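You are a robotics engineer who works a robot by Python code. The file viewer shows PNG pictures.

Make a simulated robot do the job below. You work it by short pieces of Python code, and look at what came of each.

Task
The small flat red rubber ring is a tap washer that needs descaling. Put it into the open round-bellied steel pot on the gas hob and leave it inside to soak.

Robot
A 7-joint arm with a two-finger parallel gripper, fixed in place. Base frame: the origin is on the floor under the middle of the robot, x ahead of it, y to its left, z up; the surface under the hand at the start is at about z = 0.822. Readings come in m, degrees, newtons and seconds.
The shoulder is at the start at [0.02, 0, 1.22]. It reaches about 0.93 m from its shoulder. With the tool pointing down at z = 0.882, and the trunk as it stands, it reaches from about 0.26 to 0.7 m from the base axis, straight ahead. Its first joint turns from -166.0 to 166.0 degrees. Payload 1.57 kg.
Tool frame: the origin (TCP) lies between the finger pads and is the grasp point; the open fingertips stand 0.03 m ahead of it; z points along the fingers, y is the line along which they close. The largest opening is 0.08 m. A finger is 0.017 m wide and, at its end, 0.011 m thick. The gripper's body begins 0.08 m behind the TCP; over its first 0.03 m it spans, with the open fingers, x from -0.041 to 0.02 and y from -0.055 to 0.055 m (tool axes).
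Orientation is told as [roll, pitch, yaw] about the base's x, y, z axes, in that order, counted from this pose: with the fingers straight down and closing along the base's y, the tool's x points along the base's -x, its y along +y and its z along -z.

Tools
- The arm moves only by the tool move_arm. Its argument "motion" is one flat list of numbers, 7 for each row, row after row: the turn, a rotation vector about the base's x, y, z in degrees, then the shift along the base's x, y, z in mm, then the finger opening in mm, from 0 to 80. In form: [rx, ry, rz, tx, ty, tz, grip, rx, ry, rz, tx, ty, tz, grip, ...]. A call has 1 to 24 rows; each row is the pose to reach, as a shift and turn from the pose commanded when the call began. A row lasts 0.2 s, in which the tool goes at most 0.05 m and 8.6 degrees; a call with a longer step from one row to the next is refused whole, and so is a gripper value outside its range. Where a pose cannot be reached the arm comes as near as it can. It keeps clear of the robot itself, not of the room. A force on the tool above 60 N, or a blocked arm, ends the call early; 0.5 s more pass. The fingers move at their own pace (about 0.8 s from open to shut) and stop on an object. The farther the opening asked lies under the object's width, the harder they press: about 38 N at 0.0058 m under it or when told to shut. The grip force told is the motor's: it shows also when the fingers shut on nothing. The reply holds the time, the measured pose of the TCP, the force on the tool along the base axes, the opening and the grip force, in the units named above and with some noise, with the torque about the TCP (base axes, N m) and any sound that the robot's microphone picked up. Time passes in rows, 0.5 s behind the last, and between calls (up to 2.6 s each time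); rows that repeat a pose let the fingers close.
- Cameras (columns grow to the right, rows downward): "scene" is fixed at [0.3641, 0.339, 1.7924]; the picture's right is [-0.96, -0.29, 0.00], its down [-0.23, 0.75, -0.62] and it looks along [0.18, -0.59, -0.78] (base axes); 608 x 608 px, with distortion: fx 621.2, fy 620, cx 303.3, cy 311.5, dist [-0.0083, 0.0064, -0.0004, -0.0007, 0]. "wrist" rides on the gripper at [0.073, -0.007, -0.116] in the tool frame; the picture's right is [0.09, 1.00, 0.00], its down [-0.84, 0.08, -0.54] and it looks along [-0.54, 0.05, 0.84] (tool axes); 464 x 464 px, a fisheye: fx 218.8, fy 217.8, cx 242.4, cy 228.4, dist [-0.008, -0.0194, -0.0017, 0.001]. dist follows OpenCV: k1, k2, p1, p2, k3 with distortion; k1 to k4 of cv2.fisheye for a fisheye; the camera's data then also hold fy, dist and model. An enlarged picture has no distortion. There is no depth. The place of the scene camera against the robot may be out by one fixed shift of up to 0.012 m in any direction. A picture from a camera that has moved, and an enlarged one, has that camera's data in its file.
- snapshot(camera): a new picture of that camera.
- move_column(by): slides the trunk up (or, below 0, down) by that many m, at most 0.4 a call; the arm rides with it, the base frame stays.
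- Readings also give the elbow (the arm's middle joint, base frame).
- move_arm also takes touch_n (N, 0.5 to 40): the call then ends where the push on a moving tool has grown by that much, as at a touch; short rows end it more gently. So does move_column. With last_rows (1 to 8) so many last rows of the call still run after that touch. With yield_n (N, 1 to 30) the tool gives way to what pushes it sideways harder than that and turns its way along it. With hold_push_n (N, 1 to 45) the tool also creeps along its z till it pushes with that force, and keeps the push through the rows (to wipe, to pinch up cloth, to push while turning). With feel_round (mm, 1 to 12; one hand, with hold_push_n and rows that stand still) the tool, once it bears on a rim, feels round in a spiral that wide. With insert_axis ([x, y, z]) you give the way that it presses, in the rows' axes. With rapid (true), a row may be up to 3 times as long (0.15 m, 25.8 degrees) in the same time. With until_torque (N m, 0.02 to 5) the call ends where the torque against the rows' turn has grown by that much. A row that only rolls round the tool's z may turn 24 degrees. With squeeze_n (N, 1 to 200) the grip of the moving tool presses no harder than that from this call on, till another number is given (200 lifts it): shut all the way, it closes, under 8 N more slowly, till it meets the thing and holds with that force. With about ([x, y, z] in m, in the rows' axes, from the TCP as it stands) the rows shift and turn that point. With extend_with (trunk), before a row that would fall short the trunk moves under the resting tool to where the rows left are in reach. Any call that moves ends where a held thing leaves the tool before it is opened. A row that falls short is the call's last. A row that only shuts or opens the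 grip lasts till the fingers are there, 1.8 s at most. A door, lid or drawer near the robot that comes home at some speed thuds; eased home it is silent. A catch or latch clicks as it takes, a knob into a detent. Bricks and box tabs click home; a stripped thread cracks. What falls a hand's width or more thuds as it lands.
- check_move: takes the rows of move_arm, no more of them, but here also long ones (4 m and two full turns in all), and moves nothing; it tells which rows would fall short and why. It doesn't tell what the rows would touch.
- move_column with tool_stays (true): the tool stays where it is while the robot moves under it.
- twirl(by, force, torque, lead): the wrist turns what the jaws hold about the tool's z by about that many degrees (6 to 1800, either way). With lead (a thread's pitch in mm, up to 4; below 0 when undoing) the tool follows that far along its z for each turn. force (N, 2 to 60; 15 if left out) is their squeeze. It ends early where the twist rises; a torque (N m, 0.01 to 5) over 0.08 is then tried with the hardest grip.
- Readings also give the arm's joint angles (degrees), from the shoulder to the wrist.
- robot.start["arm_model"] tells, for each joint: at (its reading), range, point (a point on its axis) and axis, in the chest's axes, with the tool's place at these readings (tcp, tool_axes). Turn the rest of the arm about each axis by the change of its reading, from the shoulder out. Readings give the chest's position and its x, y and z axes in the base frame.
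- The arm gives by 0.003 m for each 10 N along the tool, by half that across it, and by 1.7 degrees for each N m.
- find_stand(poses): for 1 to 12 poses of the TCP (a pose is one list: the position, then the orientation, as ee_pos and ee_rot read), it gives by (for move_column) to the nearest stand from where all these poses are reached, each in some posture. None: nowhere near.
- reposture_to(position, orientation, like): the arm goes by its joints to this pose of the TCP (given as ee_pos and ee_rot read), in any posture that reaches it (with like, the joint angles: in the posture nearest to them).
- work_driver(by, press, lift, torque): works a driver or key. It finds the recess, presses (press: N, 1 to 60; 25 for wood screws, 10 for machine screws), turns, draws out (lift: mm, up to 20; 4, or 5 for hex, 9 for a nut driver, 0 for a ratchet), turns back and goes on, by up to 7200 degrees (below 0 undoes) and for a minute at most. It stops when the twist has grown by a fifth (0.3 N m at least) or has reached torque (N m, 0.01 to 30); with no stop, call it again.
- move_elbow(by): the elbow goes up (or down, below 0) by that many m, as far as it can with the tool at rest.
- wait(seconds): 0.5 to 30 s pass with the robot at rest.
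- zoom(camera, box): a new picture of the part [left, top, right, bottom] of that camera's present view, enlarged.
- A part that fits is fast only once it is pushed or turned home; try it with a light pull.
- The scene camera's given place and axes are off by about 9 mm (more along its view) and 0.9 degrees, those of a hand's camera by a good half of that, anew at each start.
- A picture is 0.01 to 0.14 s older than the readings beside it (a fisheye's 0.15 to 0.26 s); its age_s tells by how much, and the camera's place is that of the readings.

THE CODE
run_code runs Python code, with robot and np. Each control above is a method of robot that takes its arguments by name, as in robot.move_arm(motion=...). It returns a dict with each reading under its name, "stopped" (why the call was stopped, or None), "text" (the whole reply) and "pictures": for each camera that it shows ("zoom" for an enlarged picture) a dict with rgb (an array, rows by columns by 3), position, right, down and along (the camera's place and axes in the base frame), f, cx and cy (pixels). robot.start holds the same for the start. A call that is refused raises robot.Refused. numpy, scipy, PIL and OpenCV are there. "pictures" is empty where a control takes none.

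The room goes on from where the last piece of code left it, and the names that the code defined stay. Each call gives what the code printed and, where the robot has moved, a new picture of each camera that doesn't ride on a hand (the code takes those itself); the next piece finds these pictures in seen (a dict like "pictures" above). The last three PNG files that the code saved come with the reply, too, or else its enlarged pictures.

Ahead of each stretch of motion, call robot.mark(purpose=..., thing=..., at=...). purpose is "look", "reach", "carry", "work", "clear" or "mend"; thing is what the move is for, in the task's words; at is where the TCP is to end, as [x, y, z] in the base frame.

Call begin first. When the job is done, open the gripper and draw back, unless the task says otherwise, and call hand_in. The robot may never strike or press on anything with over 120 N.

Request:
begin()

```text
The code runs in /workdir/runs/start0.
time_s: 0.0
ee_pos: [0.3758, -0.2375, 1.3096]
ee_rot: [-0.1, 0.0, 0.0]
wrist_force: [0.9, 0.8, -0.4]
moment: [0.02, -0.04, -0.02]
finger_gap: 0.08
grasp_force: 0.1
joint angles: [27.6, 8.7, -6.9, 93.2, 1.1, 78.2, -34.7]
elbow: [0.0934, -0.0445, 1.5718]
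trunk travel left (down, up): [-0.4, 0.08]
chest position: [0.0012, 0.0004, 1.2196]
chest axes: [[1.0, -0.0002, 0.0], [0.0002, 1.0, 0.0], [0.0, 0.0, 1.0]]
at 0 s; pictures: scene
```

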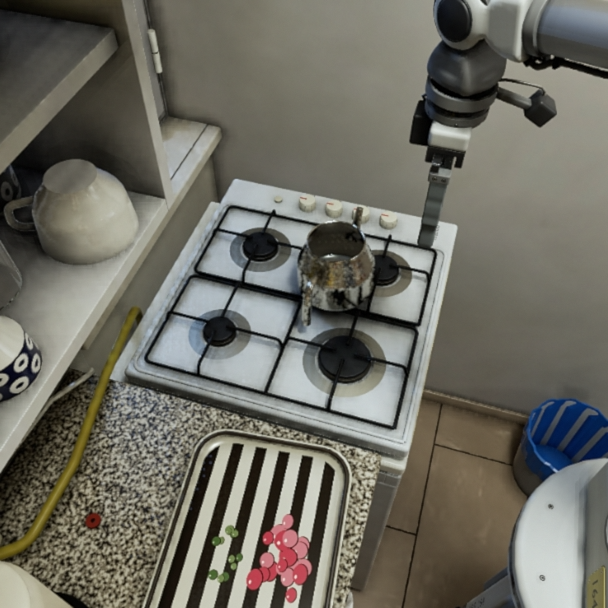

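```python
print(robot.start.keys())
print(robot.start['text'])
print(robot.start['arm_model'])
from PIL import Image
def save(p,name,scale=1):
    im=Image.fromarray(p['rgb'])
    if scale!=1: im=im.resize((int(im.width*scale),int(im.height*scale)),Image.LANCZOS)
    im.save(name)
def info(p): return {k:v for k,v in p.items() if k!='rgb'}
s0=robot.snapshot(camera='scene')['pictures']['scene']; print(info(s0))
w0=robot.snapshot(camera='wrist')['pictures']['wrist']; print(info(w0))
z1=robot.zoom(camera='scene',box=[43,470,143,570])['pictures']['zoom']; print(info(z1))
z2=robot.zoom(camera='scene',box=[270,195,410,335])['pictures']['zoom']; print(info(z2))
save(w0,'w0.png',2);save(z1,'z1.png');save(z2,'z2.png')
```

```text
dict_keys(['stopped', 'text', 'time_s', 'ee_pos', 'ee_rot', 'wrist_force', 'moment', 'finger_gap', 'grasp_force', 'joint angles', 'elbow', 'trunk travel left (down, up)', 'chest position', 'chest axes', 'pictures', 'arm_model'])
time_s: 0.0
ee_pos: [0.3758, -0.2375, 1.3096]
ee_rot: [-0.1, 0.0, 0.0]
wrist_force: [0.9, 0.8, -0.4]
moment: [0.02, -0.04, -0.02]
finger_gap: 0.08
grasp_force: 0.1
joint angles: [27.6, 8.7, -6.9, 93.2, 1.1, 78.2, -34.7]
elbow: [0.0934, -0.0445, 1.5718]
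trunk travel left (down, up): [-0.4, 0.08]
chest position: [0.0012, 0.0004, 1.2196]
chest axes: [[1.0, -0.0002, 0.0], [0.0002, 1.0, 0.0], [0.0, 0.0, 1.0]]
{'at': [27.61, 8.67, -6.92, 93.15, 1.1, 78.22, -34.7], 'range': [[-164.0, 164.0], [-84.0, 118.0], [-147.0, 147.0], [2.0, 147.0], [-164.0, 164.0], [-115.0, 115.0], [-172.0, 172.0]], 'point': [[0.02, 0.0, -0.14], [0.02, 0.0, 0.0], [0.0344, -0.0075, 0.1068], [0.0959, -0.0444, 0.3508], [0.1896, -0.1084, 0.3621], [0.3758, -0.2371, 0.315], [0.3758, -0.2371, 0.245]], 'axis': [[0.0, 0.0, -1.0], [0.4634, 0.8861, 0.0], [0.1336, -0.0699, 0.9886], [0.5656, 0.8245, -0.0181], [0.8053, -0.5568, -0.2037], [0.5689, 0.8224, 0.0006], [0.0007, 0.0003, -1.0]], 'slides': [False, False, False, False, False, False, False], 'tcp': [0.3759, -0.237, 0.09], 'tool_axes': [[-1.0, -0.0005, -0.0007], [-0.0005, 1.0, 0.0003], [0.0007, 0.0003, -1.0]]}
{'position': array([0.3641, 0.339 , 1.7924]), 'right': array([-0.9569, -0.2904,  0.    ]), 'down': array([-0.2275,  0.7495, -0.6217]), 'along': array([ 0.1805, -0.5949, -0.7833]), 'f': 621.2, 'cx': 303.3, 'cy': 311.5, 'fy': 620.0, 'dist': array([-0.0083,  0.0064, -0.0004, -0.0007,  0.    ]), 'model': 'radial', 'age_s': 0.045}
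{'position': array([ 0.3026, -0.2447,  1.4253]), 'right': array([-0.0911,  0.9958,  0.0012]), 'down': array([0.837 , 0.0759, 0.5419]), 'along': array([ 0.5396,  0.0504, -0.8404]), 'f': 218.8, 'cx': 242.4, 'cy': 228.4, 'fy': 217.8, 'dist': array([-0.008 , -0.0194, -0.0017,  0.001 ]), 'model': 'fisheye', 'age_s': 0.209}
{'position': array([0.3641, 0.339 , 1.7924]), 'right': array([-0.9569, -0.2904,  0.    ]), 'down': array([-0.2275,  0.7495, -0.6217]), 'along': array([ 0.1805, -0.5949, -0.7833]), 'f': 3756.4, 'cx': 1576.8, 'cy': -961.5, 'age_s': 0.045}
{'position': array([0.3641, 0.339 , 1.7924]), 'right': array([-0.9569, -0.2904,  0.    ]), 'down': array([-0.2275,  0.7495, -0.6217]), 'along': array([ 0.1805, -0.5949, -0.7833]), 'f': 2691.4, 'cx': 144.5, 'cy': 506.0, 'age_s': 0.045}
at 0 s; pictures: w0.png, z1.png, z2.png
```

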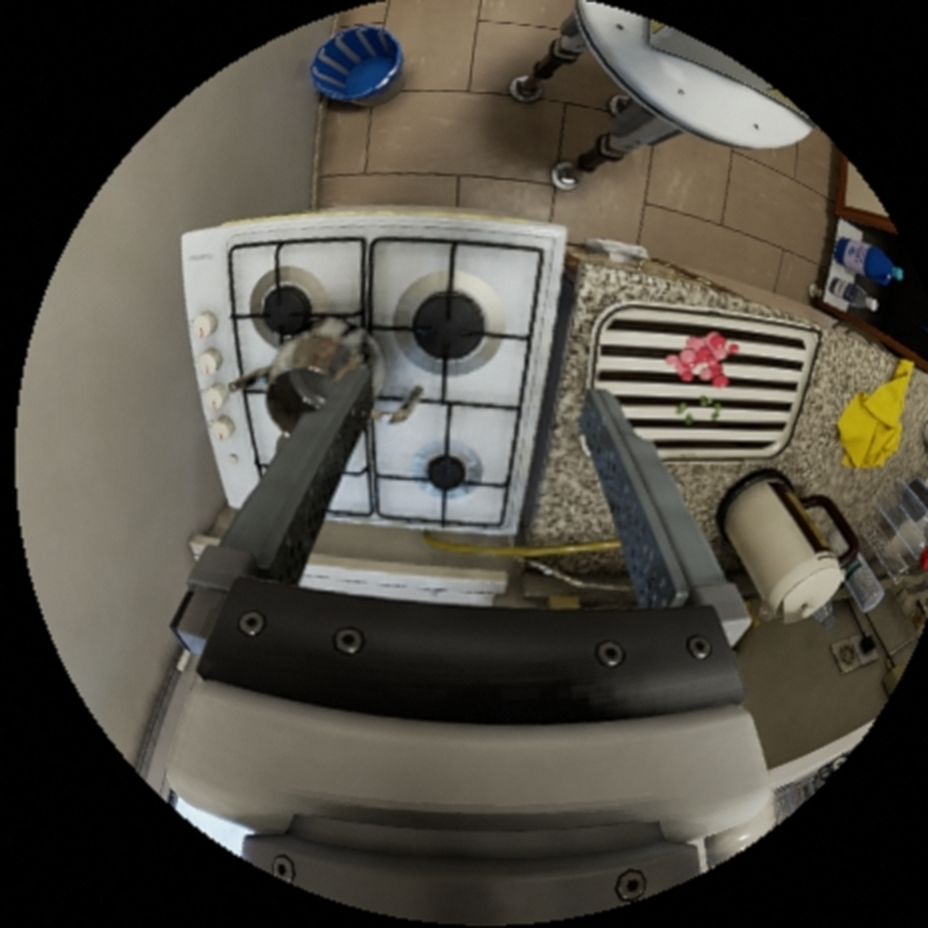

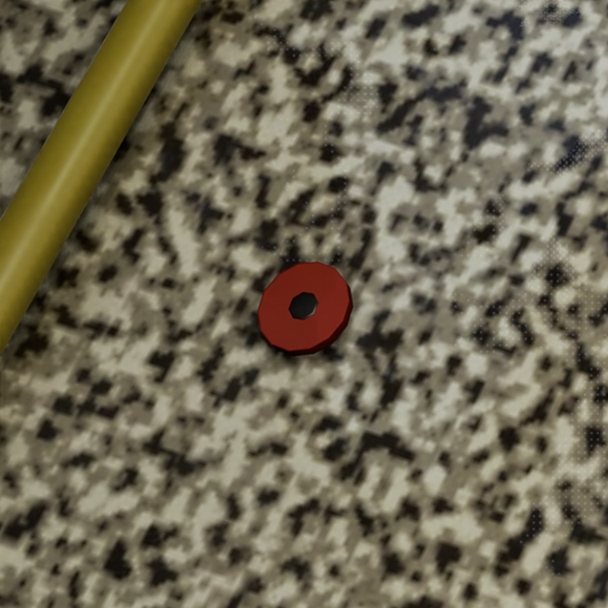

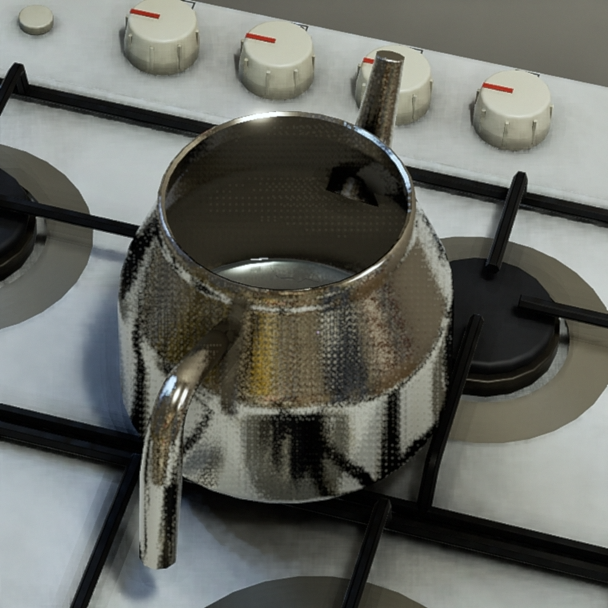

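```python
import cv2
def ray(p,u,v):
    f=p['f']; fy=p.get('fy',f)
    K=np.array([[f,0,p['cx']],[0,fy,p['cy']],[0,0,1.]])
    pt=np.array([[[u,v]]],float)
    if p.get('model')=='fisheye': x,y=cv2.fisheye.undistortPoints(pt,K,np.array(p['dist'],float))[0,0]
    elif 'dist' in p: x,y=cv2.undistortPoints(pt,K,np.array(p['dist'],float))[0,0]
    else: x,y=(u-p['cx'])/f,(v-p['cy'])/fy
    d=x*np.array(p['right'])+y*np.array(p['down'])+np.array(p['along'])
    return np.array(p['position']),d/np.linalg.norm(d)
def onz(p,u,v,z):
    o,d=ray(p,u,v); return o+d*(z-o[2])/d[2]
def tri(*obs):
    A=np.zeros((3,3));b=np.zeros(3);rs=[]
    for p,u,v in obs:
        o,d=ray(p,u,v);M=np.eye(3)-np.outer(d,d);A+=M;b+=M@o;rs.append((o,M))
    X=np.linalg.solve(A,b); return X,[round(float(np.linalg.norm(M@(X-o))),4) for o,M in rs]
def proj(p,X):
    X=np.atleast_2d(X)-p['position']
    c=np.stack([X@p['right'],X@p['down'],X@p['along']],1)
    f=p['f']; fy=p.get('fy',f)
    if p.get('model')=='fisheye':
        r=np.hypot(c[:,0],c[:,1]);th=np.arctan2(r,c[:,2]);k=p['dist']
        td=th*(1+k[0]*th**2+k[1]*th**4+k[2]*th**6+k[3]*th**8)
        return np.stack([p['cx']+f*td*c[:,0]/r,p['cy']+fy*td*c[:,1]/r],1)
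    K=np.array([[f,0,p['cx']],[0,fy,p['cy']],[0,0,1.]])
    return cv2.projectPoints(c,np.zeros(3),np.zeros(3),K,np.array(p.get('dist',np.zeros(5)),float))[0][:,0]
np.set_printoptions(precision=4,suppress=True)
for n,a,b in [('big burner',(345,358),(448,324)),('small',(219,330),(446,471)),('b3',(381,269),(286,309)),('grape',(291,594),(733,348)),('grape2',(254,579),(720,382)),('spout',(360,208),(233,386))]:
    print(n,tri((s0,*a),(w0,b[0]/2-.25,b[1]/2-.25)))
for z in (0.8,0.822,0.85): print(onz(z1,304,305,z), proj(w0,onz(z1,304,305,z))*2)
a=robot.zoom(camera='wrist',box=[100,130,230,260])['pictures']['zoom'];save(a,'a.png');print(info(a)); wz_pot=a
b=robot.zoom(camera='wrist',box=[250,130,420,300])['pictures']['zoom'];save(b,'b.png');print(info(b)); wz_tray=b
c=robot.zoom(camera='scene',box=[0,300,308,608])['pictures']['zoom'];save(c,'c.png');print(info(c)); sz_tray=c
```

```text
big burner (array([ 0.467 , -0.2809,  0.8655]), [0.0082, 0.0082])
small (array([ 0.708 , -0.274 ,  0.8595]), [0.0097, 0.0097])
b3 (array([ 0.4521, -0.5113,  0.8641]), [0.0083, 0.0083])
grape (array([0.439 , 0.1288, 0.8786]), [0.0069, 0.0069])
grape2 (array([0.4954, 0.1248, 0.877 ]), [0.0063, 0.0063])
spout (array([ 0.5147, -0.5399,  0.9863]), [0.0063, 0.0063])
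[0.7919 0.0953 0.8   ] [[636.5264 506.5015]]
[0.7824 0.1007 0.822 ] [[643.5926 510.0461]]
[0.7704 0.1076 0.85  ] [[653.0434 514.7967]]
{'position': array([ 0.3026, -0.2447,  1.4253]), 'right': array([-0.0911,  0.9958,  0.0012]), 'down': array([0.837 , 0.0759, 0.5419]), 'along': array([ 0.5396,  0.0504, -0.8404]), 'f': 584.6, 'cx': 497.4, 'cy': 354.0, 'age_s': 0.209}
{'position': array([ 0.3026, -0.2447,  1.4253]), 'right': array([-0.0911,  0.9958,  0.0012]), 'down': array([0.837 , 0.0759, 0.5419]), 'along': array([ 0.5396,  0.0504, -0.8404]), 'f': 389.3, 'cx': -13.6, 'cy': 273.8, 'age_s': 0.209}
{'position': array([0.3641, 0.339 , 1.7924]), 'right': array([-0.9569, -0.2904,  0.    ]), 'down': array([-0.2275,  0.7495, -0.6217]), 'along': array([ 0.1805, -0.5949, -0.7833]), 'f': 1220.7, 'cx': 597.7, 'cy': 22.6, 'age_s': 0.045}
at 0 s; pictures: a.png, b.png, c.png
```

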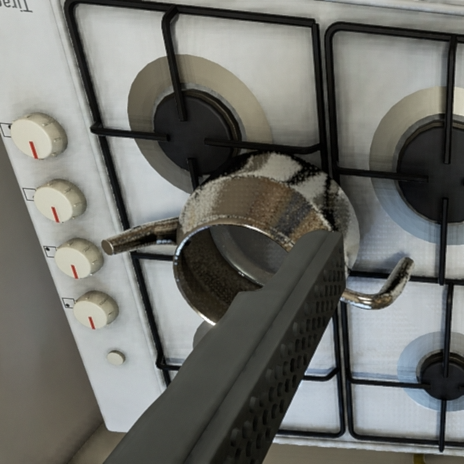

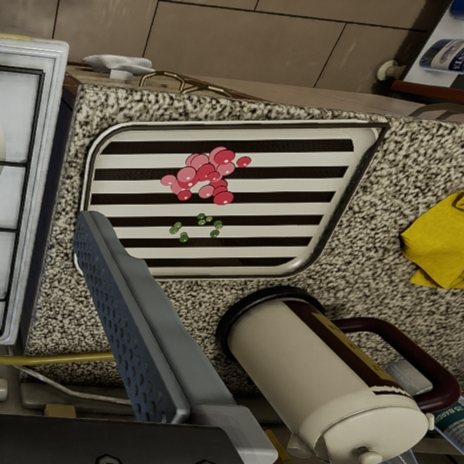

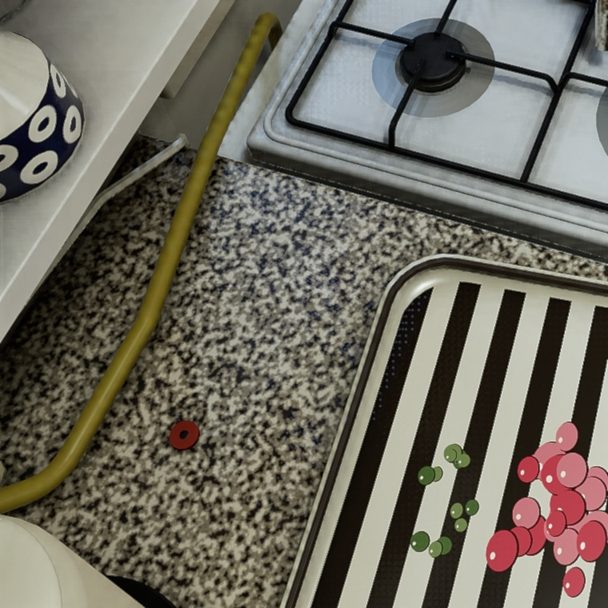

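```python
a=robot.zoom(camera='wrist',box=[300,220,464,420])['pictures']['zoom'];save(a,'a.png',1.6);print(info(a)); wz_k=a
b=robot.zoom(camera='scene',box=[380,60,580,260])['pictures']['zoom'];save(b,'b.png',1.5);print(info(b)); sz_g=b
save(s0,'c.png',1.6)
for z in (1.2,1.3,1.35,1.4,1.45):
    print(z,onz(s0,167,200,z),onz(s0,0,438,z),onz(s0,165,215,z))
for pitch in (0,-10,-15,-20,-25,-30):
    print(pitch,robot.find_stand(poses=[[0.755,0.11,0.895,0,pitch,0]])['text'])
```

```text
{'position': array([ 0.3026, -0.2447,  1.4253]), 'right': array([-0.0911,  0.9958,  0.0012]), 'down': array([0.837 , 0.0759, 0.5419]), 'along': array([ 0.5396,  0.0504, -0.8404]), 'f': 209.9, 'cx': 13.7, 'cy': 13.7, 'age_s': 0.209}
{'position': array([0.3641, 0.339 , 1.7924]), 'right': array([-0.9569, -0.2904,  0.    ]), 'down': array([-0.2275,  0.7495, -0.6217]), 'along': array([ 0.1805, -0.5949, -0.7833]), 'f': 1879.8, 'cx': -232.2, 'cy': 764.1, 'age_s': 0.045}
1.2 [ 0.7446 -0.2485  1.2   ] [0.7556 0.1439 1.2   ] [ 0.7342 -0.2192  1.2   ]
1.3 [ 0.6804 -0.1494  1.3   ] [0.6895 0.1769 1.3   ] [ 0.6717 -0.125   1.3   ]
1.35 [ 0.6483 -0.0998  1.35  ] [0.6565 0.1933 1.35  ] [ 0.6405 -0.0779  1.35  ]
1.4 [ 0.6162 -0.0502  1.4   ] [0.6234 0.2098 1.4   ] [ 0.6093 -0.0307  1.4   ]
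1.45 [ 0.5841 -0.0006  1.45  ] [0.5904 0.2263 1.45  ] [0.578  0.0164 1.45  ]
0 by: None
-10 by: None
-15 by: None
-20 by: -0.1
-25 by: -0.1
-30 by: -0.1
at 0 s; pictures: scene, a.png, b.png, c.png
```

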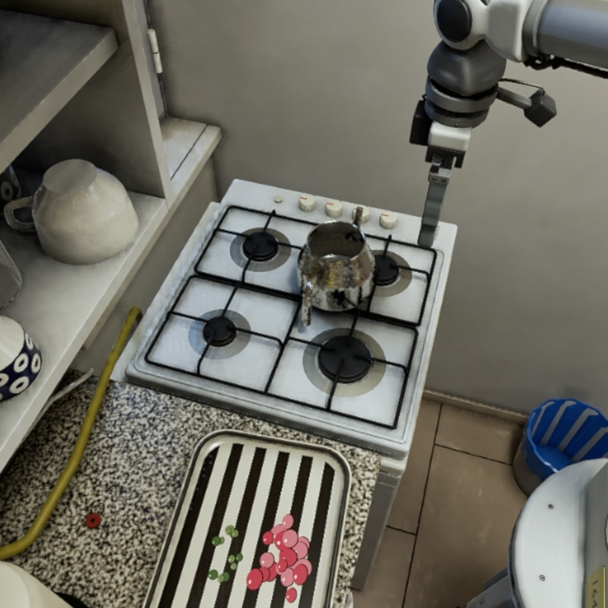

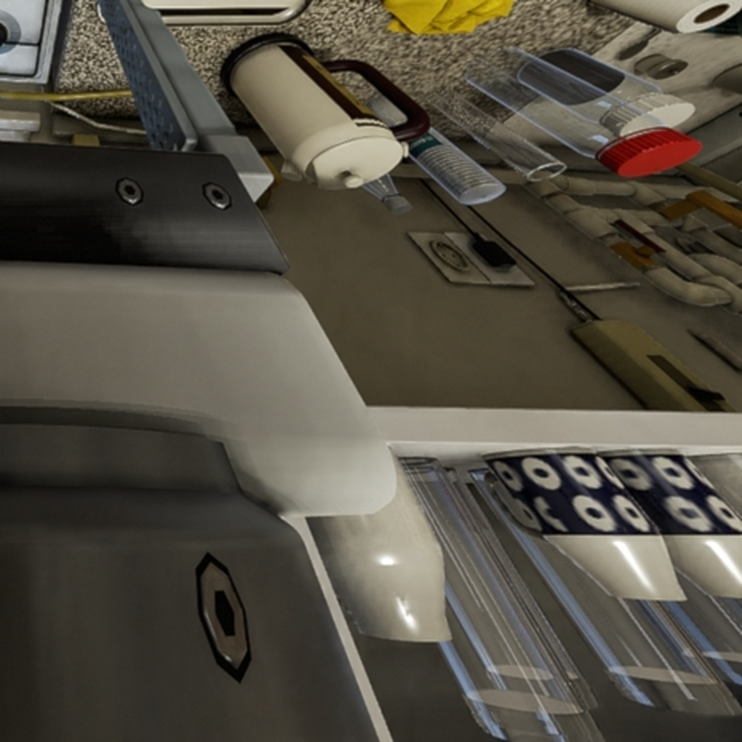

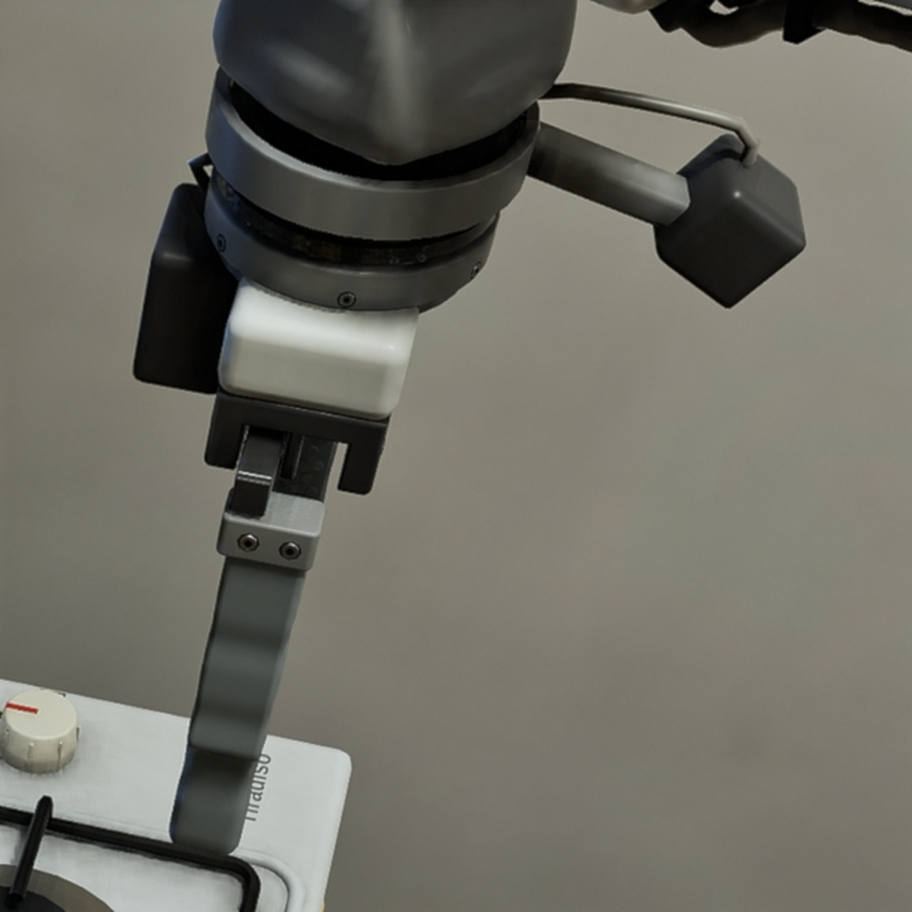

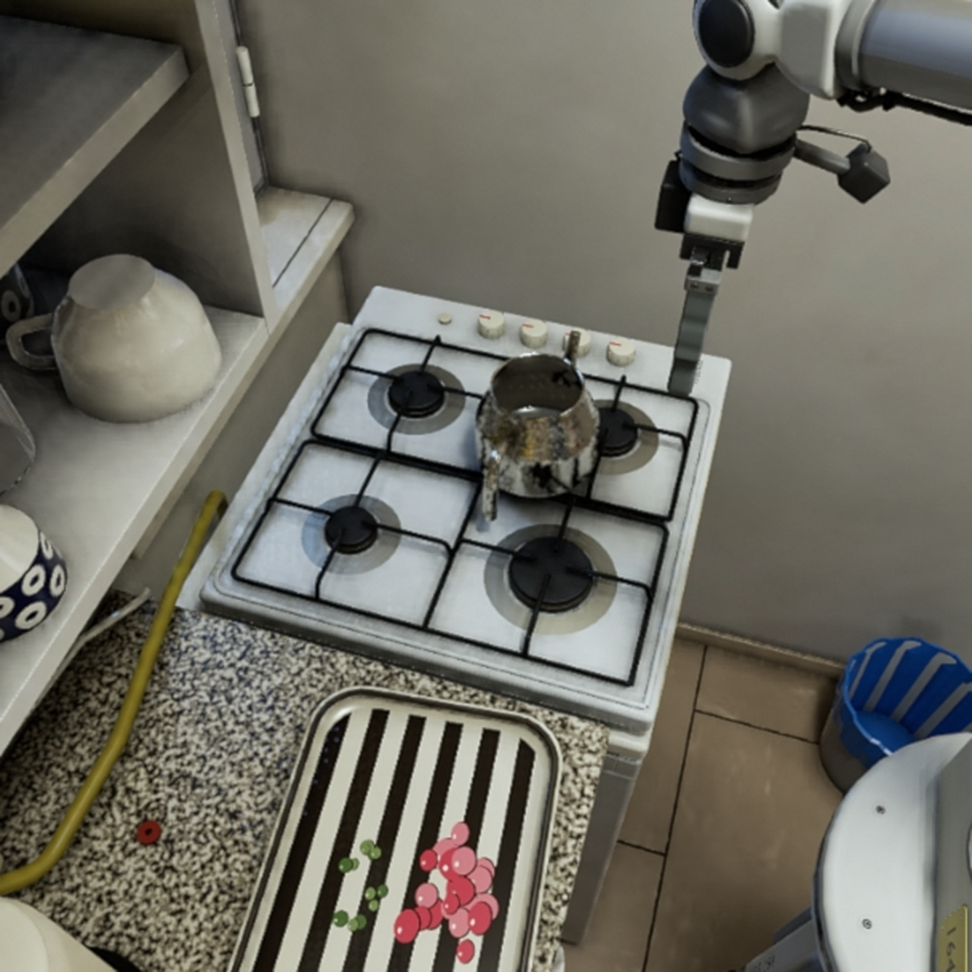

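```python
for uv in [(400,406),(700,411),(420,441),(700,449)]:
    o,d=ray(wz_k,uv[0]/1.6,uv[1]/1.6)
    print(uv,[ (o+d*(x-o[0])/d[0]).round(3) for x in (0.6,0.63,0.66)])
# kettle
print('kettle base',[onz(wz_tray,u,v,0.875) for u,v in [(217,330),(275,287),(325,312),(235,360)]])
print('kettle lid', [onz(wz_tray,372,455,z) for z in (1.05,1.1,1.15)])
print('tray', [onz(wz_tray,u,v,0.89) for u,v in [(100,125),(380,120),(300,275),(140,277)]])
print('tray s', [onz(sz_tray,u,v,0.89) for u,v in [(283,600),(385,290),(440,257)]])
print('hose', [onz(sz_tray,u,v,0.88) for u,v in [(0,497),(55,475),(145,330),(190,205)]])
print('kettle s',[onz(sz_tray,u,v,0.89) for u,v in [(110,577),(165,600)]],[onz(sz_tray,20,517,z) for z in (1.0,1.05,1.1)])
# pot rim
rs=[(160,205),(185,148),(230,121),(280,112),(340,120),(390,152),(414,200),(398,250),(350,281),(290,292),(230,284),(180,252)]
rw=[(175,262),(182,238),(200,222),(225,217),(255,222),(280,238),(185,298),(205,318)]
def circ(P):
    A=np.c_[2*P[:,0],2*P[:,1],np.ones(len(P))];s=np.linalg.lstsq(A,(P[:,:2]**2).sum(1),rcond=None)[0]
    r=np.sqrt(s[2]+s[0]**2+s[1]**2);return s[:2],round(r,4),round(np.std(np.hypot(P[:,0]-s[0],P[:,1]-s[1])),4)
for z in (0.96,0.98,1.0,1.02):
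    print(z,circ(np.array([onz(z2,*q,z) for q in rs])),circ(np.array([onz(wz_pot,*q,z) for q in rw])))
print(proj(sz_g,[[0.3758,-0.2375+0.045,1.2796],[0.3758,-0.2375-0.045,1.2796]])*1.5)
```

```text
(400, 406) [array([0.6  , 0.024, 1.379]), array([0.63 , 0.051, 1.374]), array([0.66 , 0.078, 1.369])]
(700, 411) [array([0.6  , 0.238, 1.378]), array([0.63 , 0.286, 1.373]), array([0.66 , 0.335, 1.369])]
(420, 441) [array([0.6  , 0.022, 1.393]), array([0.63 , 0.049, 1.389]), array([0.66 , 0.076, 1.386])]
(700, 449) [array([0.6  , 0.207, 1.394]), array([0.63 , 0.253, 1.391]), array([0.66 , 0.298, 1.388])]
kettle base [array([0.7409, 0.2259, 0.875 ]), array([0.638 , 0.2855, 0.875 ]), array([0.6823, 0.402 , 0.875 ]), array([0.8125, 0.293 , 0.875 ])]
kettle lid [array([0.839 , 0.4407, 1.05  ]), array([0.7675, 0.3494, 1.1   ]), array([0.6961, 0.2581, 1.15  ])]
tray [array([ 0.4013, -0.0852,  0.89  ]), array([0.362 , 0.2774, 0.89  ]), array([0.6021, 0.3002, 0.89  ]), array([0.6297, 0.0397, 0.89  ])]
tray s [array([0.6318, 0.2004, 0.89  ]), array([ 0.656 , -0.0341,  0.89  ]), array([ 0.6245, -0.0743,  0.89  ])]
hose [array([0.8632, 0.1953, 0.88  ]), array([0.8336, 0.1698, 0.88  ]), array([0.8282, 0.0493, 0.88  ]), array([ 0.8495, -0.0629,  0.88  ])]
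kettle s [array([0.7532, 0.2217, 0.89  ]), array([0.7093, 0.2239, 0.89  ])] [array([0.7784, 0.2212, 1.    ]), array([0.7523, 0.2286, 1.05  ]), array([0.7261, 0.236 , 1.1   ])]
0.96 (array([ 0.5461, -0.4734]), np.float64(0.0552), np.float64(0.0006)) (array([ 0.5451, -0.4462]), np.float64(0.0571), np.float64(0.0005))
0.98 (array([ 0.5417, -0.4539]), np.float64(0.0538), np.float64(0.0006)) (array([ 0.5346, -0.4375]), np.float64(0.0547), np.float64(0.0005))
1.0 (array([ 0.5374, -0.4344]), np.float64(0.0525), np.float64(0.0006)) (array([ 0.5242, -0.4289]), np.float64(0.0522), np.float64(0.0005))
1.02 (array([ 0.533 , -0.4148]), np.float64(0.0512), np.float64(0.0006)) (array([ 0.5138, -0.4202]), np.float64(0.0498), np.float64(0.0004))
[[212.3361 824.1723]
 [268.8036 600.5657]]
at 0 s; pictures: none, as the robot has not moved
```

```python
from scipy.spatial.transform import Rotation as Rot, Slerp
R0=np.diag([-1.,1,-1])
def RR(rpy): return Rot.from_euler('xyz',rpy,degrees=True)
def axes(rpy): return RR(rpy).as_matrix()@R0
def bez(P,t):
    P=[np.array(p,float) for p in P]
    while len(P)>1: P=[(1-t)*a+t*b for a,b in zip(P[:-1],P[1:])]
    return P[0]
def rows(p0,r0,ctrl,r1,g0,g1,n):
    out=[];dv=(RR(r1)*RR(r0).inv()).as_rotvec(degrees=True)
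    for i in range(1,n+1):
        t=i/n; s=0.35*t+0.65*(3*t*t-2*t**3)
        out+=list(dv*s)+list((bez([p0]+list(ctrl),s)-np.array(p0))*1000)+[g0+(g1-g0)*s]
    return [float(x) for x in out]
def maxstep(m):
    a=np.vstack([np.zeros(7),np.array(m).reshape(-1,7)]);d=np.diff(a,axis=0)
    return np.linalg.norm(d[:,3:6],axis=1).max(),np.linalg.norm(d[:,:3],axis=1).max()
W=onz(z1,304,305,0.872);print(W)
G=[0,-21,8]
zt=axes(G)[:,2]
pre=W-zt*0.14;print(pre)
robot.mark(purpose='reach',thing='red rubber tap washer',at=[float(x) for x in pre])
r=robot.move_column(by=-0.1);print(r['text'])
p0=np.array(r['ee_pos']);r0=r['ee_rot']
m=rows(p0,r0,[[0.56,0.0,1.06],pre],G,80,44,15);print(maxstep(m))
c=robot.check_move(motion=m);print(c['text'])
```

```text
[0.7609 0.113  0.872 ]
[0.7112 0.106  1.0027]
time_s: 1.8
ee_pos: [0.3757, -0.2367, 1.2101]
ee_rot: [-0.1, 0.0, 0.0]
wrist_force: [0.9, -0.8, -1.0]
moment: [-0.01, 0.0, 0.0]
finger_gap: 0.08
grasp_force: 0.0
joint angles: [27.7, 8.7, -6.8, 93.4, 1.1, 77.9, -34.7]
elbow: [0.0946, -0.0441, 1.4741]
trunk travel left (down, up): [-0.3, 0.18]
chest position: [-0.0001, -0.0015, 1.122]
chest axes: [[1.0, 0.0, 0.0], [0.0, 1.0, 0.0], [0.0, 0.0, 1.0]]
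(np.float64(47.904067076357656), np.float64(1.9820654510121067))
every row is in reach
at 2 s; pictures: scene
```

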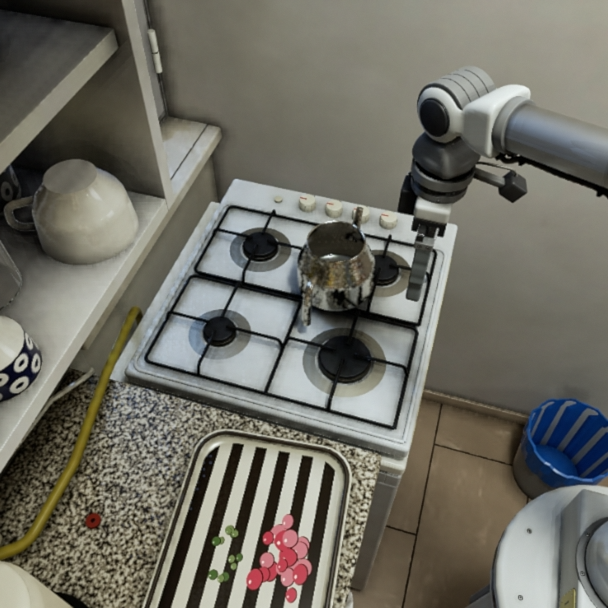

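```python
w1=robot.snapshot(camera='wrist')['pictures']['wrist']
wz_pot1=robot.zoom(camera='wrist',box=[80,120,230,270])['pictures']['zoom'];save(wz_pot1,'a.png',2)
sz_g1=robot.zoom(camera='scene',box=[370,170,520,320])['pictures']['zoom']
r=robot.move_arm(motion=m);print(r['text'])
cmd_p=pre.copy();cmd_r=list(G)
w2=robot.snapshot(camera='wrist')['pictures']['wrist'];save(w2,'b.png',2);print(info(w2))
print(proj(w2,W))
```

```text
time_s: 5.9
ee_pos: [0.7122, 0.1054, 1.0044]
ee_rot: [0.3, -20.9, 7.9]
wrist_force: [-0.2, 0.2, 0.6]
moment: [0.0, 0.02, 0.03]
finger_gap: 0.0443
grasp_force: 0.1
joint angles: [-7.0, 49.8, 3.1, 65.6, -3.4, 43.8, 2.7]
elbow: [0.3118, 0.0369, 1.3275]
joints allow a turn about the tool's z of: [200.0, -200.0]
trunk travel left (down, up): [-0.3, 0.18]
chest position: [-0.0001, -0.0015, 1.1219]
chest axes: [[1.0, 0.0, 0.0], [0.0, 1.0, 0.0], [0.0, 0.0, 1.0]]
{'position': array([0.6028, 0.0816, 1.0845]), 'right': array([-0.221 ,  0.9748, -0.0279]), 'down': array([0.5724, 0.1528, 0.8056]), 'along': array([ 0.7896,  0.1621, -0.5918]), 'f': 218.8, 'cx': 242.4, 'cy': 228.4, 'fy': 217.8, 'dist': array([-0.008 , -0.0194, -0.0017,  0.001 ]), 'model': 'fisheye', 'age_s': 0.197}
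[[243.7352 165.586 ]]
at 6 s; pictures: scene, a.png, b.png
```

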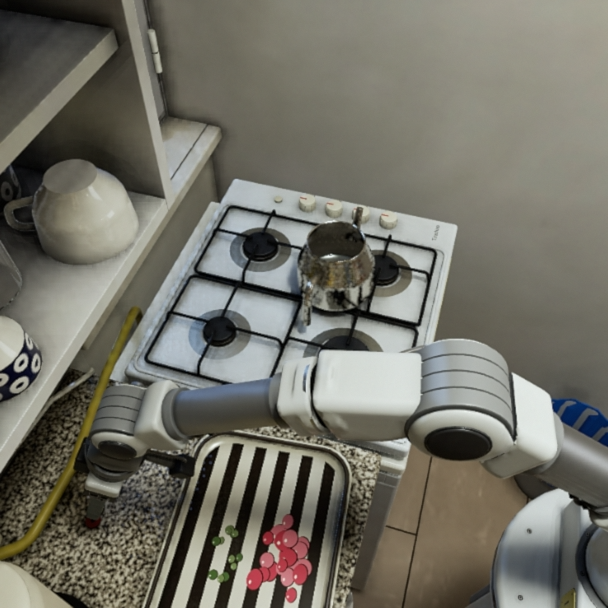

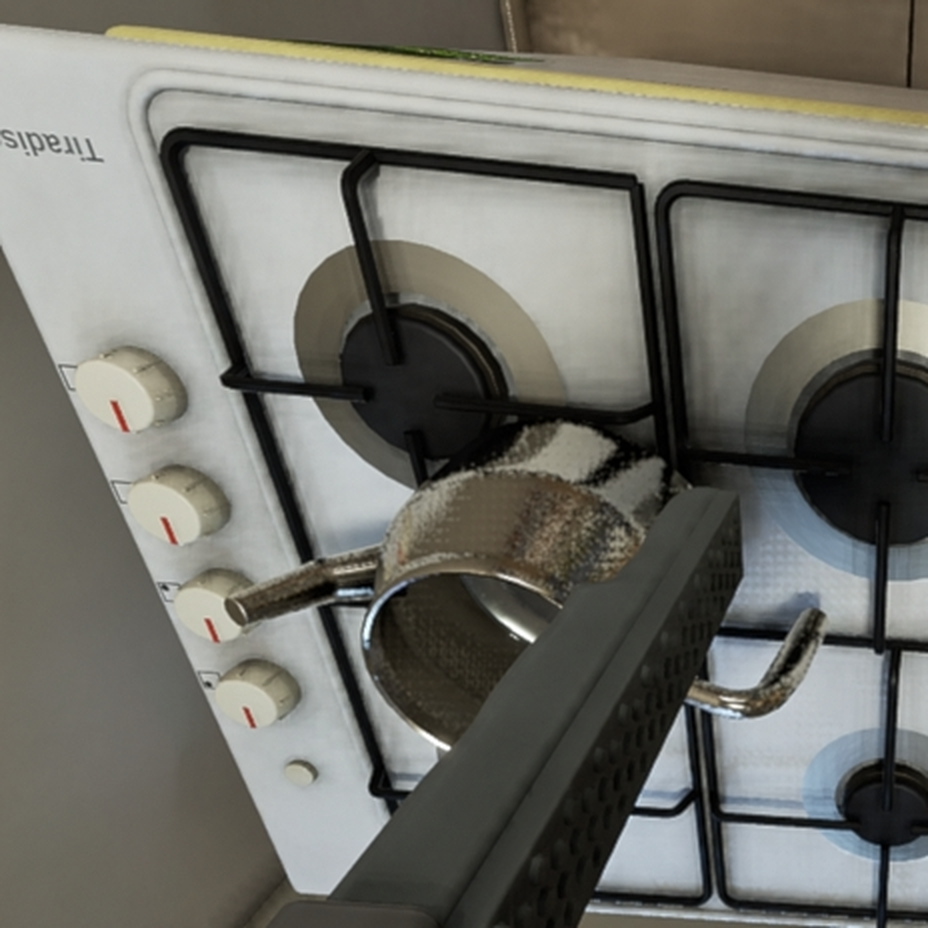

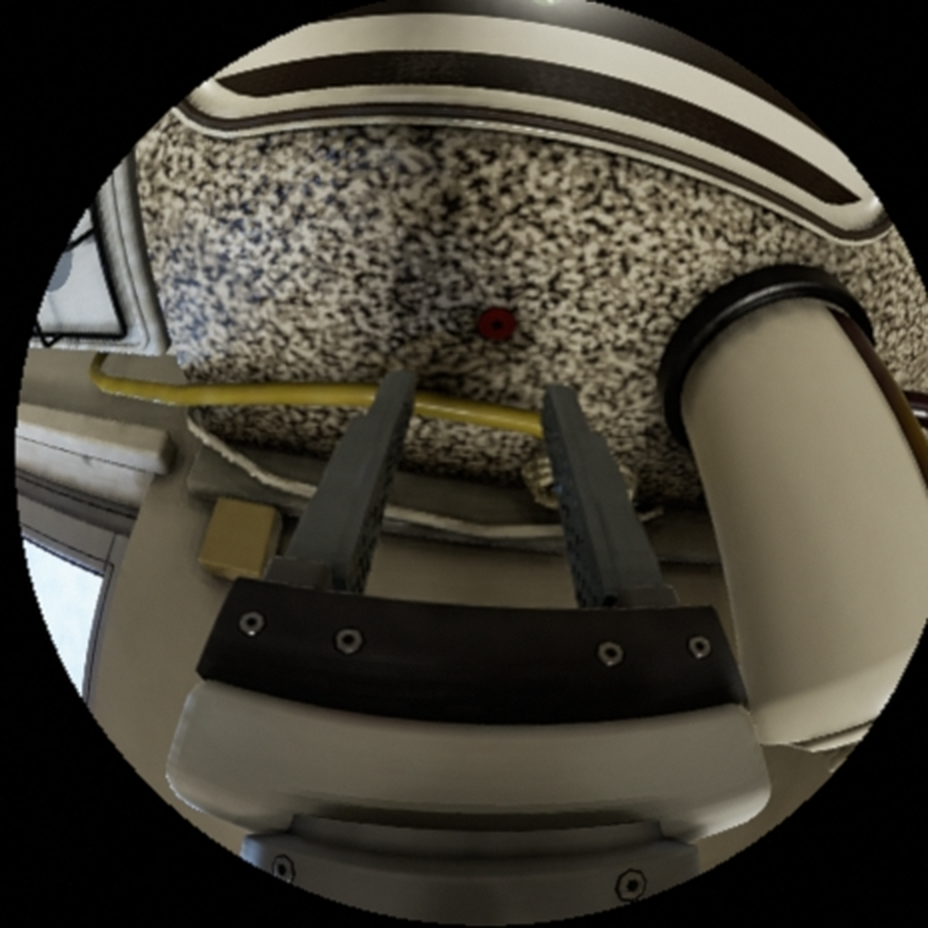

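```python
r2=r
wz2=robot.zoom(camera='wrist',box=[180,130,310,260])['pictures']['zoom'];save(wz2,'a.png',2);print(info(wz2))
sz2=robot.zoom(camera='scene',box=[50,450,150,550])['pictures']['zoom'];save(sz2,'b.png',1.5)
def redc(p):
    a=p['rgb'].astype(float);m=((a[...,0]>1.8*a[...,1])&(a[...,0]>1.8*a[...,2])&(a[...,0]>35)).astype(np.uint8)
    cs,_=cv2.findContours(m,cv2.RETR_EXTERNAL,cv2.CHAIN_APPROX_NONE);c=max(cs,key=cv2.contourArea)
    return cv2.fitEllipse(c),c[:,0]
e2,c2=redc(wz2);e1,c1=redc(z1);print(e2,e1)
print(tri((wz2,*e2[0]),(z1,*e1[0])))
for z in (0.85,0.86,0.87,0.88): print(z,onz(wz2,*e2[0],z),circ(np.array([onz(wz2,*q,z) for q in c2]))[1],onz(z1,*e1[0],z),circ(np.array([onz(z1,*q,z) for q in c1]))[1])
A=axes(r['ee_rot']);P=np.array(r['ee_pos'])
for sx in (0.0085,-0.0085):
  for sy in (-1,1):
    print(sx,sy,proj(wz2,P+A@np.array([sx,sy*0.02215,0.03]))*2)
```

```text
{'position': array([0.6028, 0.0816, 1.0845]), 'right': array([-0.221 ,  0.9748, -0.0279]), 'down': array([0.5724, 0.1528, 0.8056]), 'along': array([ 0.7896,  0.1621, -0.5918]), 'f': 699.8, 'cx': 221.9, 'cy': 356.0, 'age_s': 0.197}
((245.66114807128906, 132.32876586914062), (44.468318939208984, 46.20867919921875), 164.1624755859375) ((304.2237243652344, 306.63671875), (83.77778625488281, 98.3032455444336), 54.429500579833984)
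(array([0.7561, 0.1162, 0.8733]), [0.0042, 0.0042])
0.85 [0.768 0.122 0.85 ] 0.0088 [0.7701 0.108  0.85  ] 0.0115
0.86 [0.761  0.1202 0.86  ] 0.0084 [0.7658 0.1104 0.86  ] 0.0114
0.87 [0.754  0.1185 0.87  ] 0.008 [0.7615 0.1129 0.87  ] 0.0113
0.88 [0.7469 0.1168 0.88  ] 0.0076 [0.7572 0.1153 0.88  ] 0.0112
0.0085 -1 [[265.6083 504.2874]]
0.0085 1 [[655.5832 536.4303]]
-0.0085 -1 [[262.6778 635.4008]]
-0.0085 1 [[631.429  664.1492]]
at 6 s; pictures: a.png, b.png
```

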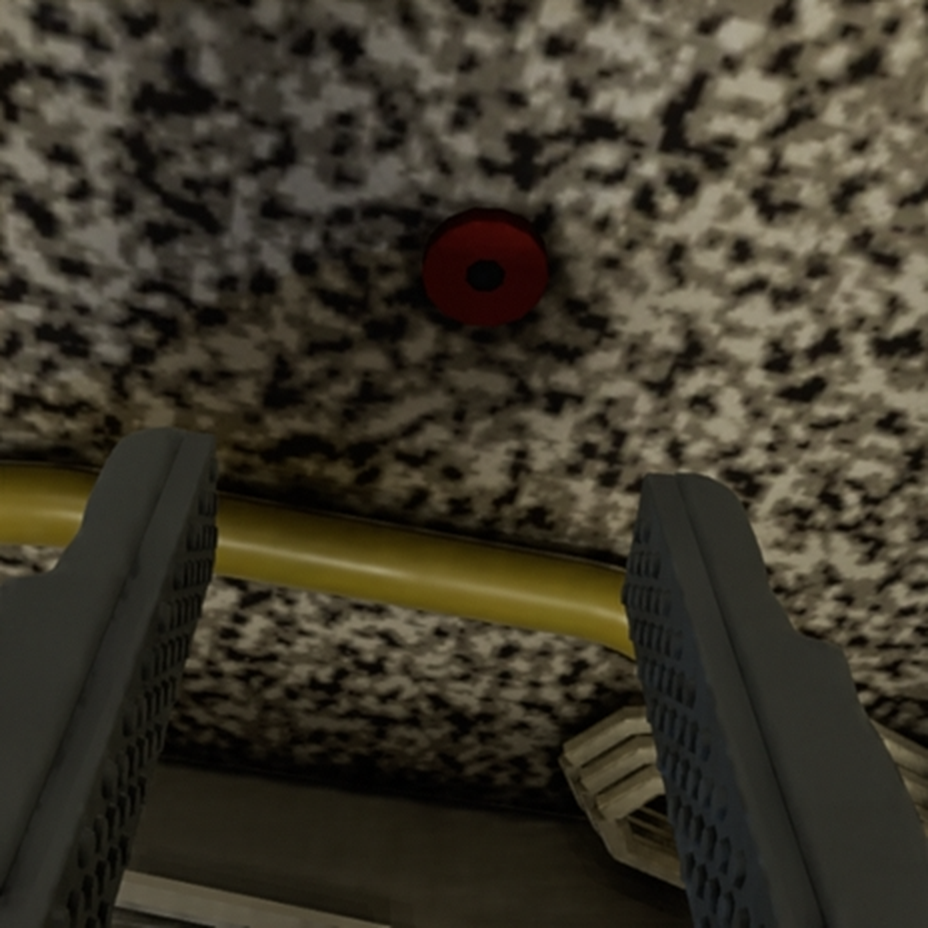

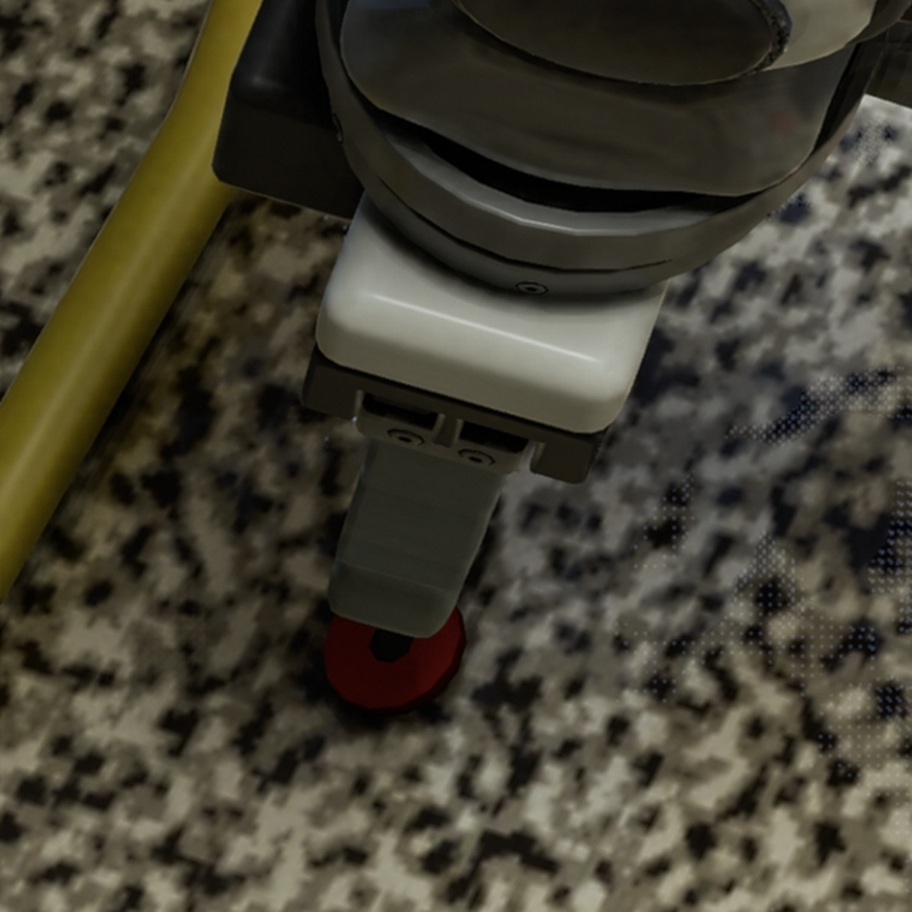

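```python
def crop(p,cx,cy,h,s=8,gain=1.8):
    a=np.clip(p['rgb'].astype(float)*gain,0,255).astype(np.uint8)
    return np.array(Image.fromarray(a).crop((cx-h,cy-h,cx+h,cy+h)).resize((2*h*s,2*h*s),Image.BICUBIC))
im=np.vstack([np.hstack([crop(wz_pot1,360,270,45,5),crop(wz_tray,85,240,45,5)]),np.hstack([crop(wz2,100,250,45,5),crop(wz2,325,270,45,5)])])
Image.fromarray(im).save('a.png')
wzf=robot.zoom(camera='wrist',box=[170,170,320,320])['pictures']['zoom']
Image.fromarray(np.clip(wzf['rgb']*2.0,0,255).astype(np.uint8)).resize((928,928),Image.LANCZOS).save('b.png')
```

```text
at 6 s; pictures: a.png, b.png
```

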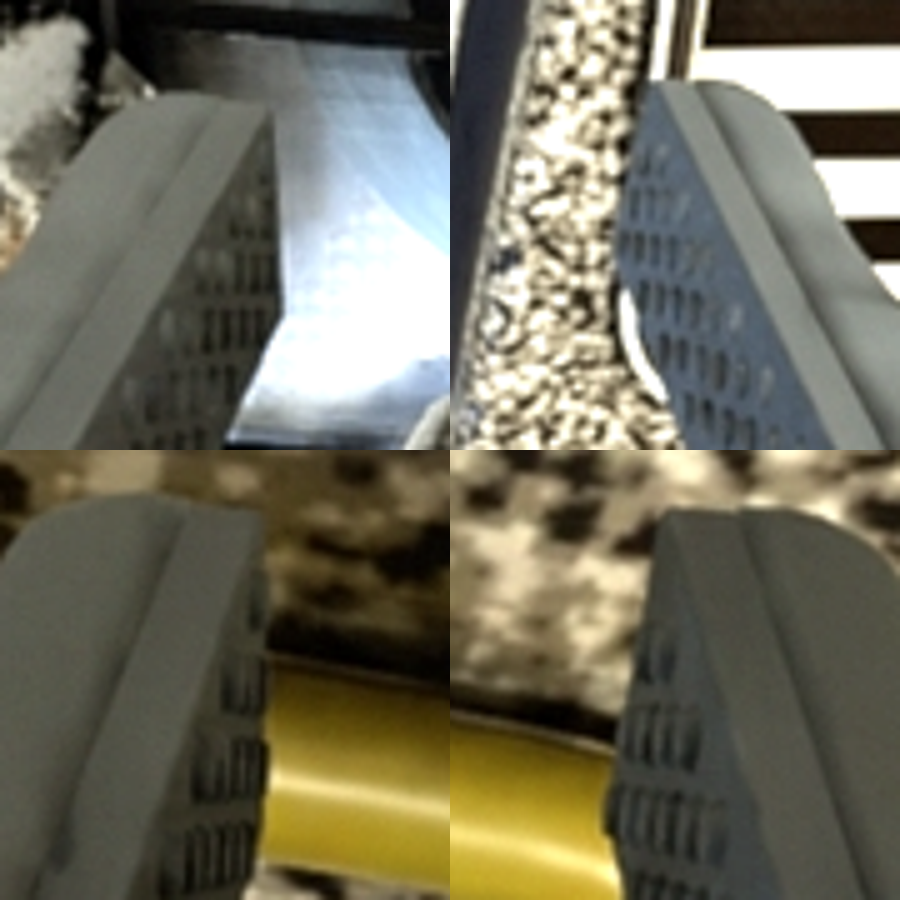

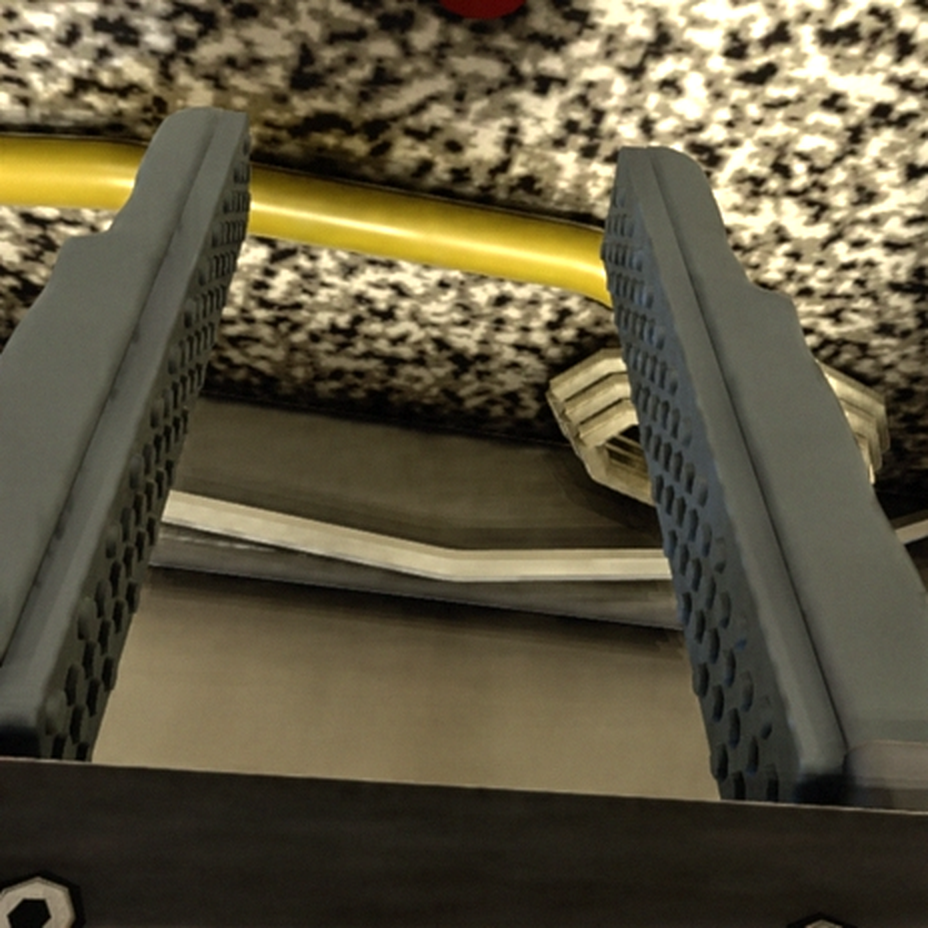

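```python
from scipy.optimize import least_squares
def camray(p,u,v):
    o,d=ray(p,u,v);return np.array([d@p['right'],d@p['down'],d@p['along']])
A2=axes(r2['ee_rot']);P2=np.array(r2['ee_pos'])
Ct=A2.T@np.stack([w2['right'],w2['down'],w2['along']],1); ct=A2.T@(w2['position']-P2);print(Ct,ct)
obs=[(wz_pot1,368.5,245.7,-1,0.08,0),(wz_tray,79.1,210.7,1,0.08,0),(wz2,106.9,217.1,-1,0.0442,0),(wz2,322.1,236.5,1,0.0442,0),
     (wz_pot1,371.3,285.5,-1,0.08,1),(wz_tray,72.1,245.5,1,0.08,1)]
def res(x):
    out=[]
    for p,u,v,s,g,k in obs:
        d=Ct@camray(p,u,v);X=np.array([x[0] if k==0 else x[4],x[1]+s*(g/2+x[3]),x[2]])-ct
        out+=list(np.cross(d,X)*1000)
    return out
s=least_squares(res,[0.008,0,0.03,0,-0.008]);print(s.x,np.abs(s.fun).max())
tipfit=s.x
```

```text
[[ 0.0893 -0.8367 -0.5403]
 [ 0.9959  0.0755  0.0476]
 [ 0.001  -0.5425  0.8401]] [ 0.0757 -0.0079 -0.1147]
[ 0.0063 -0.0036  0.054   0.0055 -0.0115] 0.825804779041997
at 6 s; pictures: none, as the robot has not moved
```

```python
q=robot.snapshot(camera='wrist');print(q['text']);print(info(q['pictures']['wrist']))
q=robot.wait(seconds=0.5);print(q['text']); r2=q
q=robot.snapshot(camera='wrist');print(q['text']);w2=q['pictures']['wrist'];print(info(w2))
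wz2=robot.zoom(camera='wrist',box=[180,130,310,260])['pictures']['zoom'];save(wz2,'a.png',2);print(info(wz2))
im=np.hstack([crop(wz2,110,250,45,5),crop(wz2,315,270,45,5)]);Image.fromarray(im).save('b.png')
```

```text
taken
{'position': array([0.6028, 0.0816, 1.0845]), 'right': array([-0.221 ,  0.9748, -0.0279]), 'down': array([0.5724, 0.1528, 0.8056]), 'along': array([ 0.7896,  0.1621, -0.5918]), 'f': 218.8, 'cx': 242.4, 'cy': 228.4, 'fy': 217.8, 'dist': array([-0.008 , -0.0194, -0.0017,  0.001 ]), 'model': 'fisheye', 'age_s': 0.197}
time_s: 6.4
ee_pos: [0.7121, 0.1055, 1.0043]
ee_rot: [0.3, -20.9, 7.9]
wrist_force: [0.2, -0.6, -0.5]
mean force: [0.22, 0.25, -0.43]
moment: [0.01, 0.03, -0.01]
finger_gap: 0.0443
grasp_force: 0.1
joint angles: [-7.0, 49.8, 3.1, 65.6, -3.4, 43.8, 2.7]
elbow: [0.3118, 0.0369, 1.3275]
trunk travel left (down, up): [-0.3, 0.18]
chest position: [-0.0001, -0.0015, 1.122]
chest axes: [[1.0, 0.0, 0.0], [0.0, 1.0, 0.0], [0.0, 0.0, 1.0]]
taken
{'position': array([0.6027, 0.0818, 1.0844]), 'right': array([-0.2211,  0.9748, -0.0278]), 'down': array([0.5724, 0.1528, 0.8056]), 'along': array([ 0.7896,  0.1622, -0.5919]), 'f': 218.8, 'cx': 242.4, 'cy': 228.4, 'fy': 217.8, 'dist': array([-0.008 , -0.0194, -0.0017,  0.001 ]), 'model': 'fisheye', 'age_s': 0.206}
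{'position': array([0.6027, 0.0818, 1.0844]), 'right': array([-0.2211,  0.9748, -0.0278]), 'down': array([0.5724, 0.1528, 0.8056]), 'along': array([ 0.7896,  0.1622, -0.5919]), 'f': 699.8, 'cx': 221.9, 'cy': 356.0, 'age_s': 0.206}
at 6 s; pictures: scene, a.png, b.png
```

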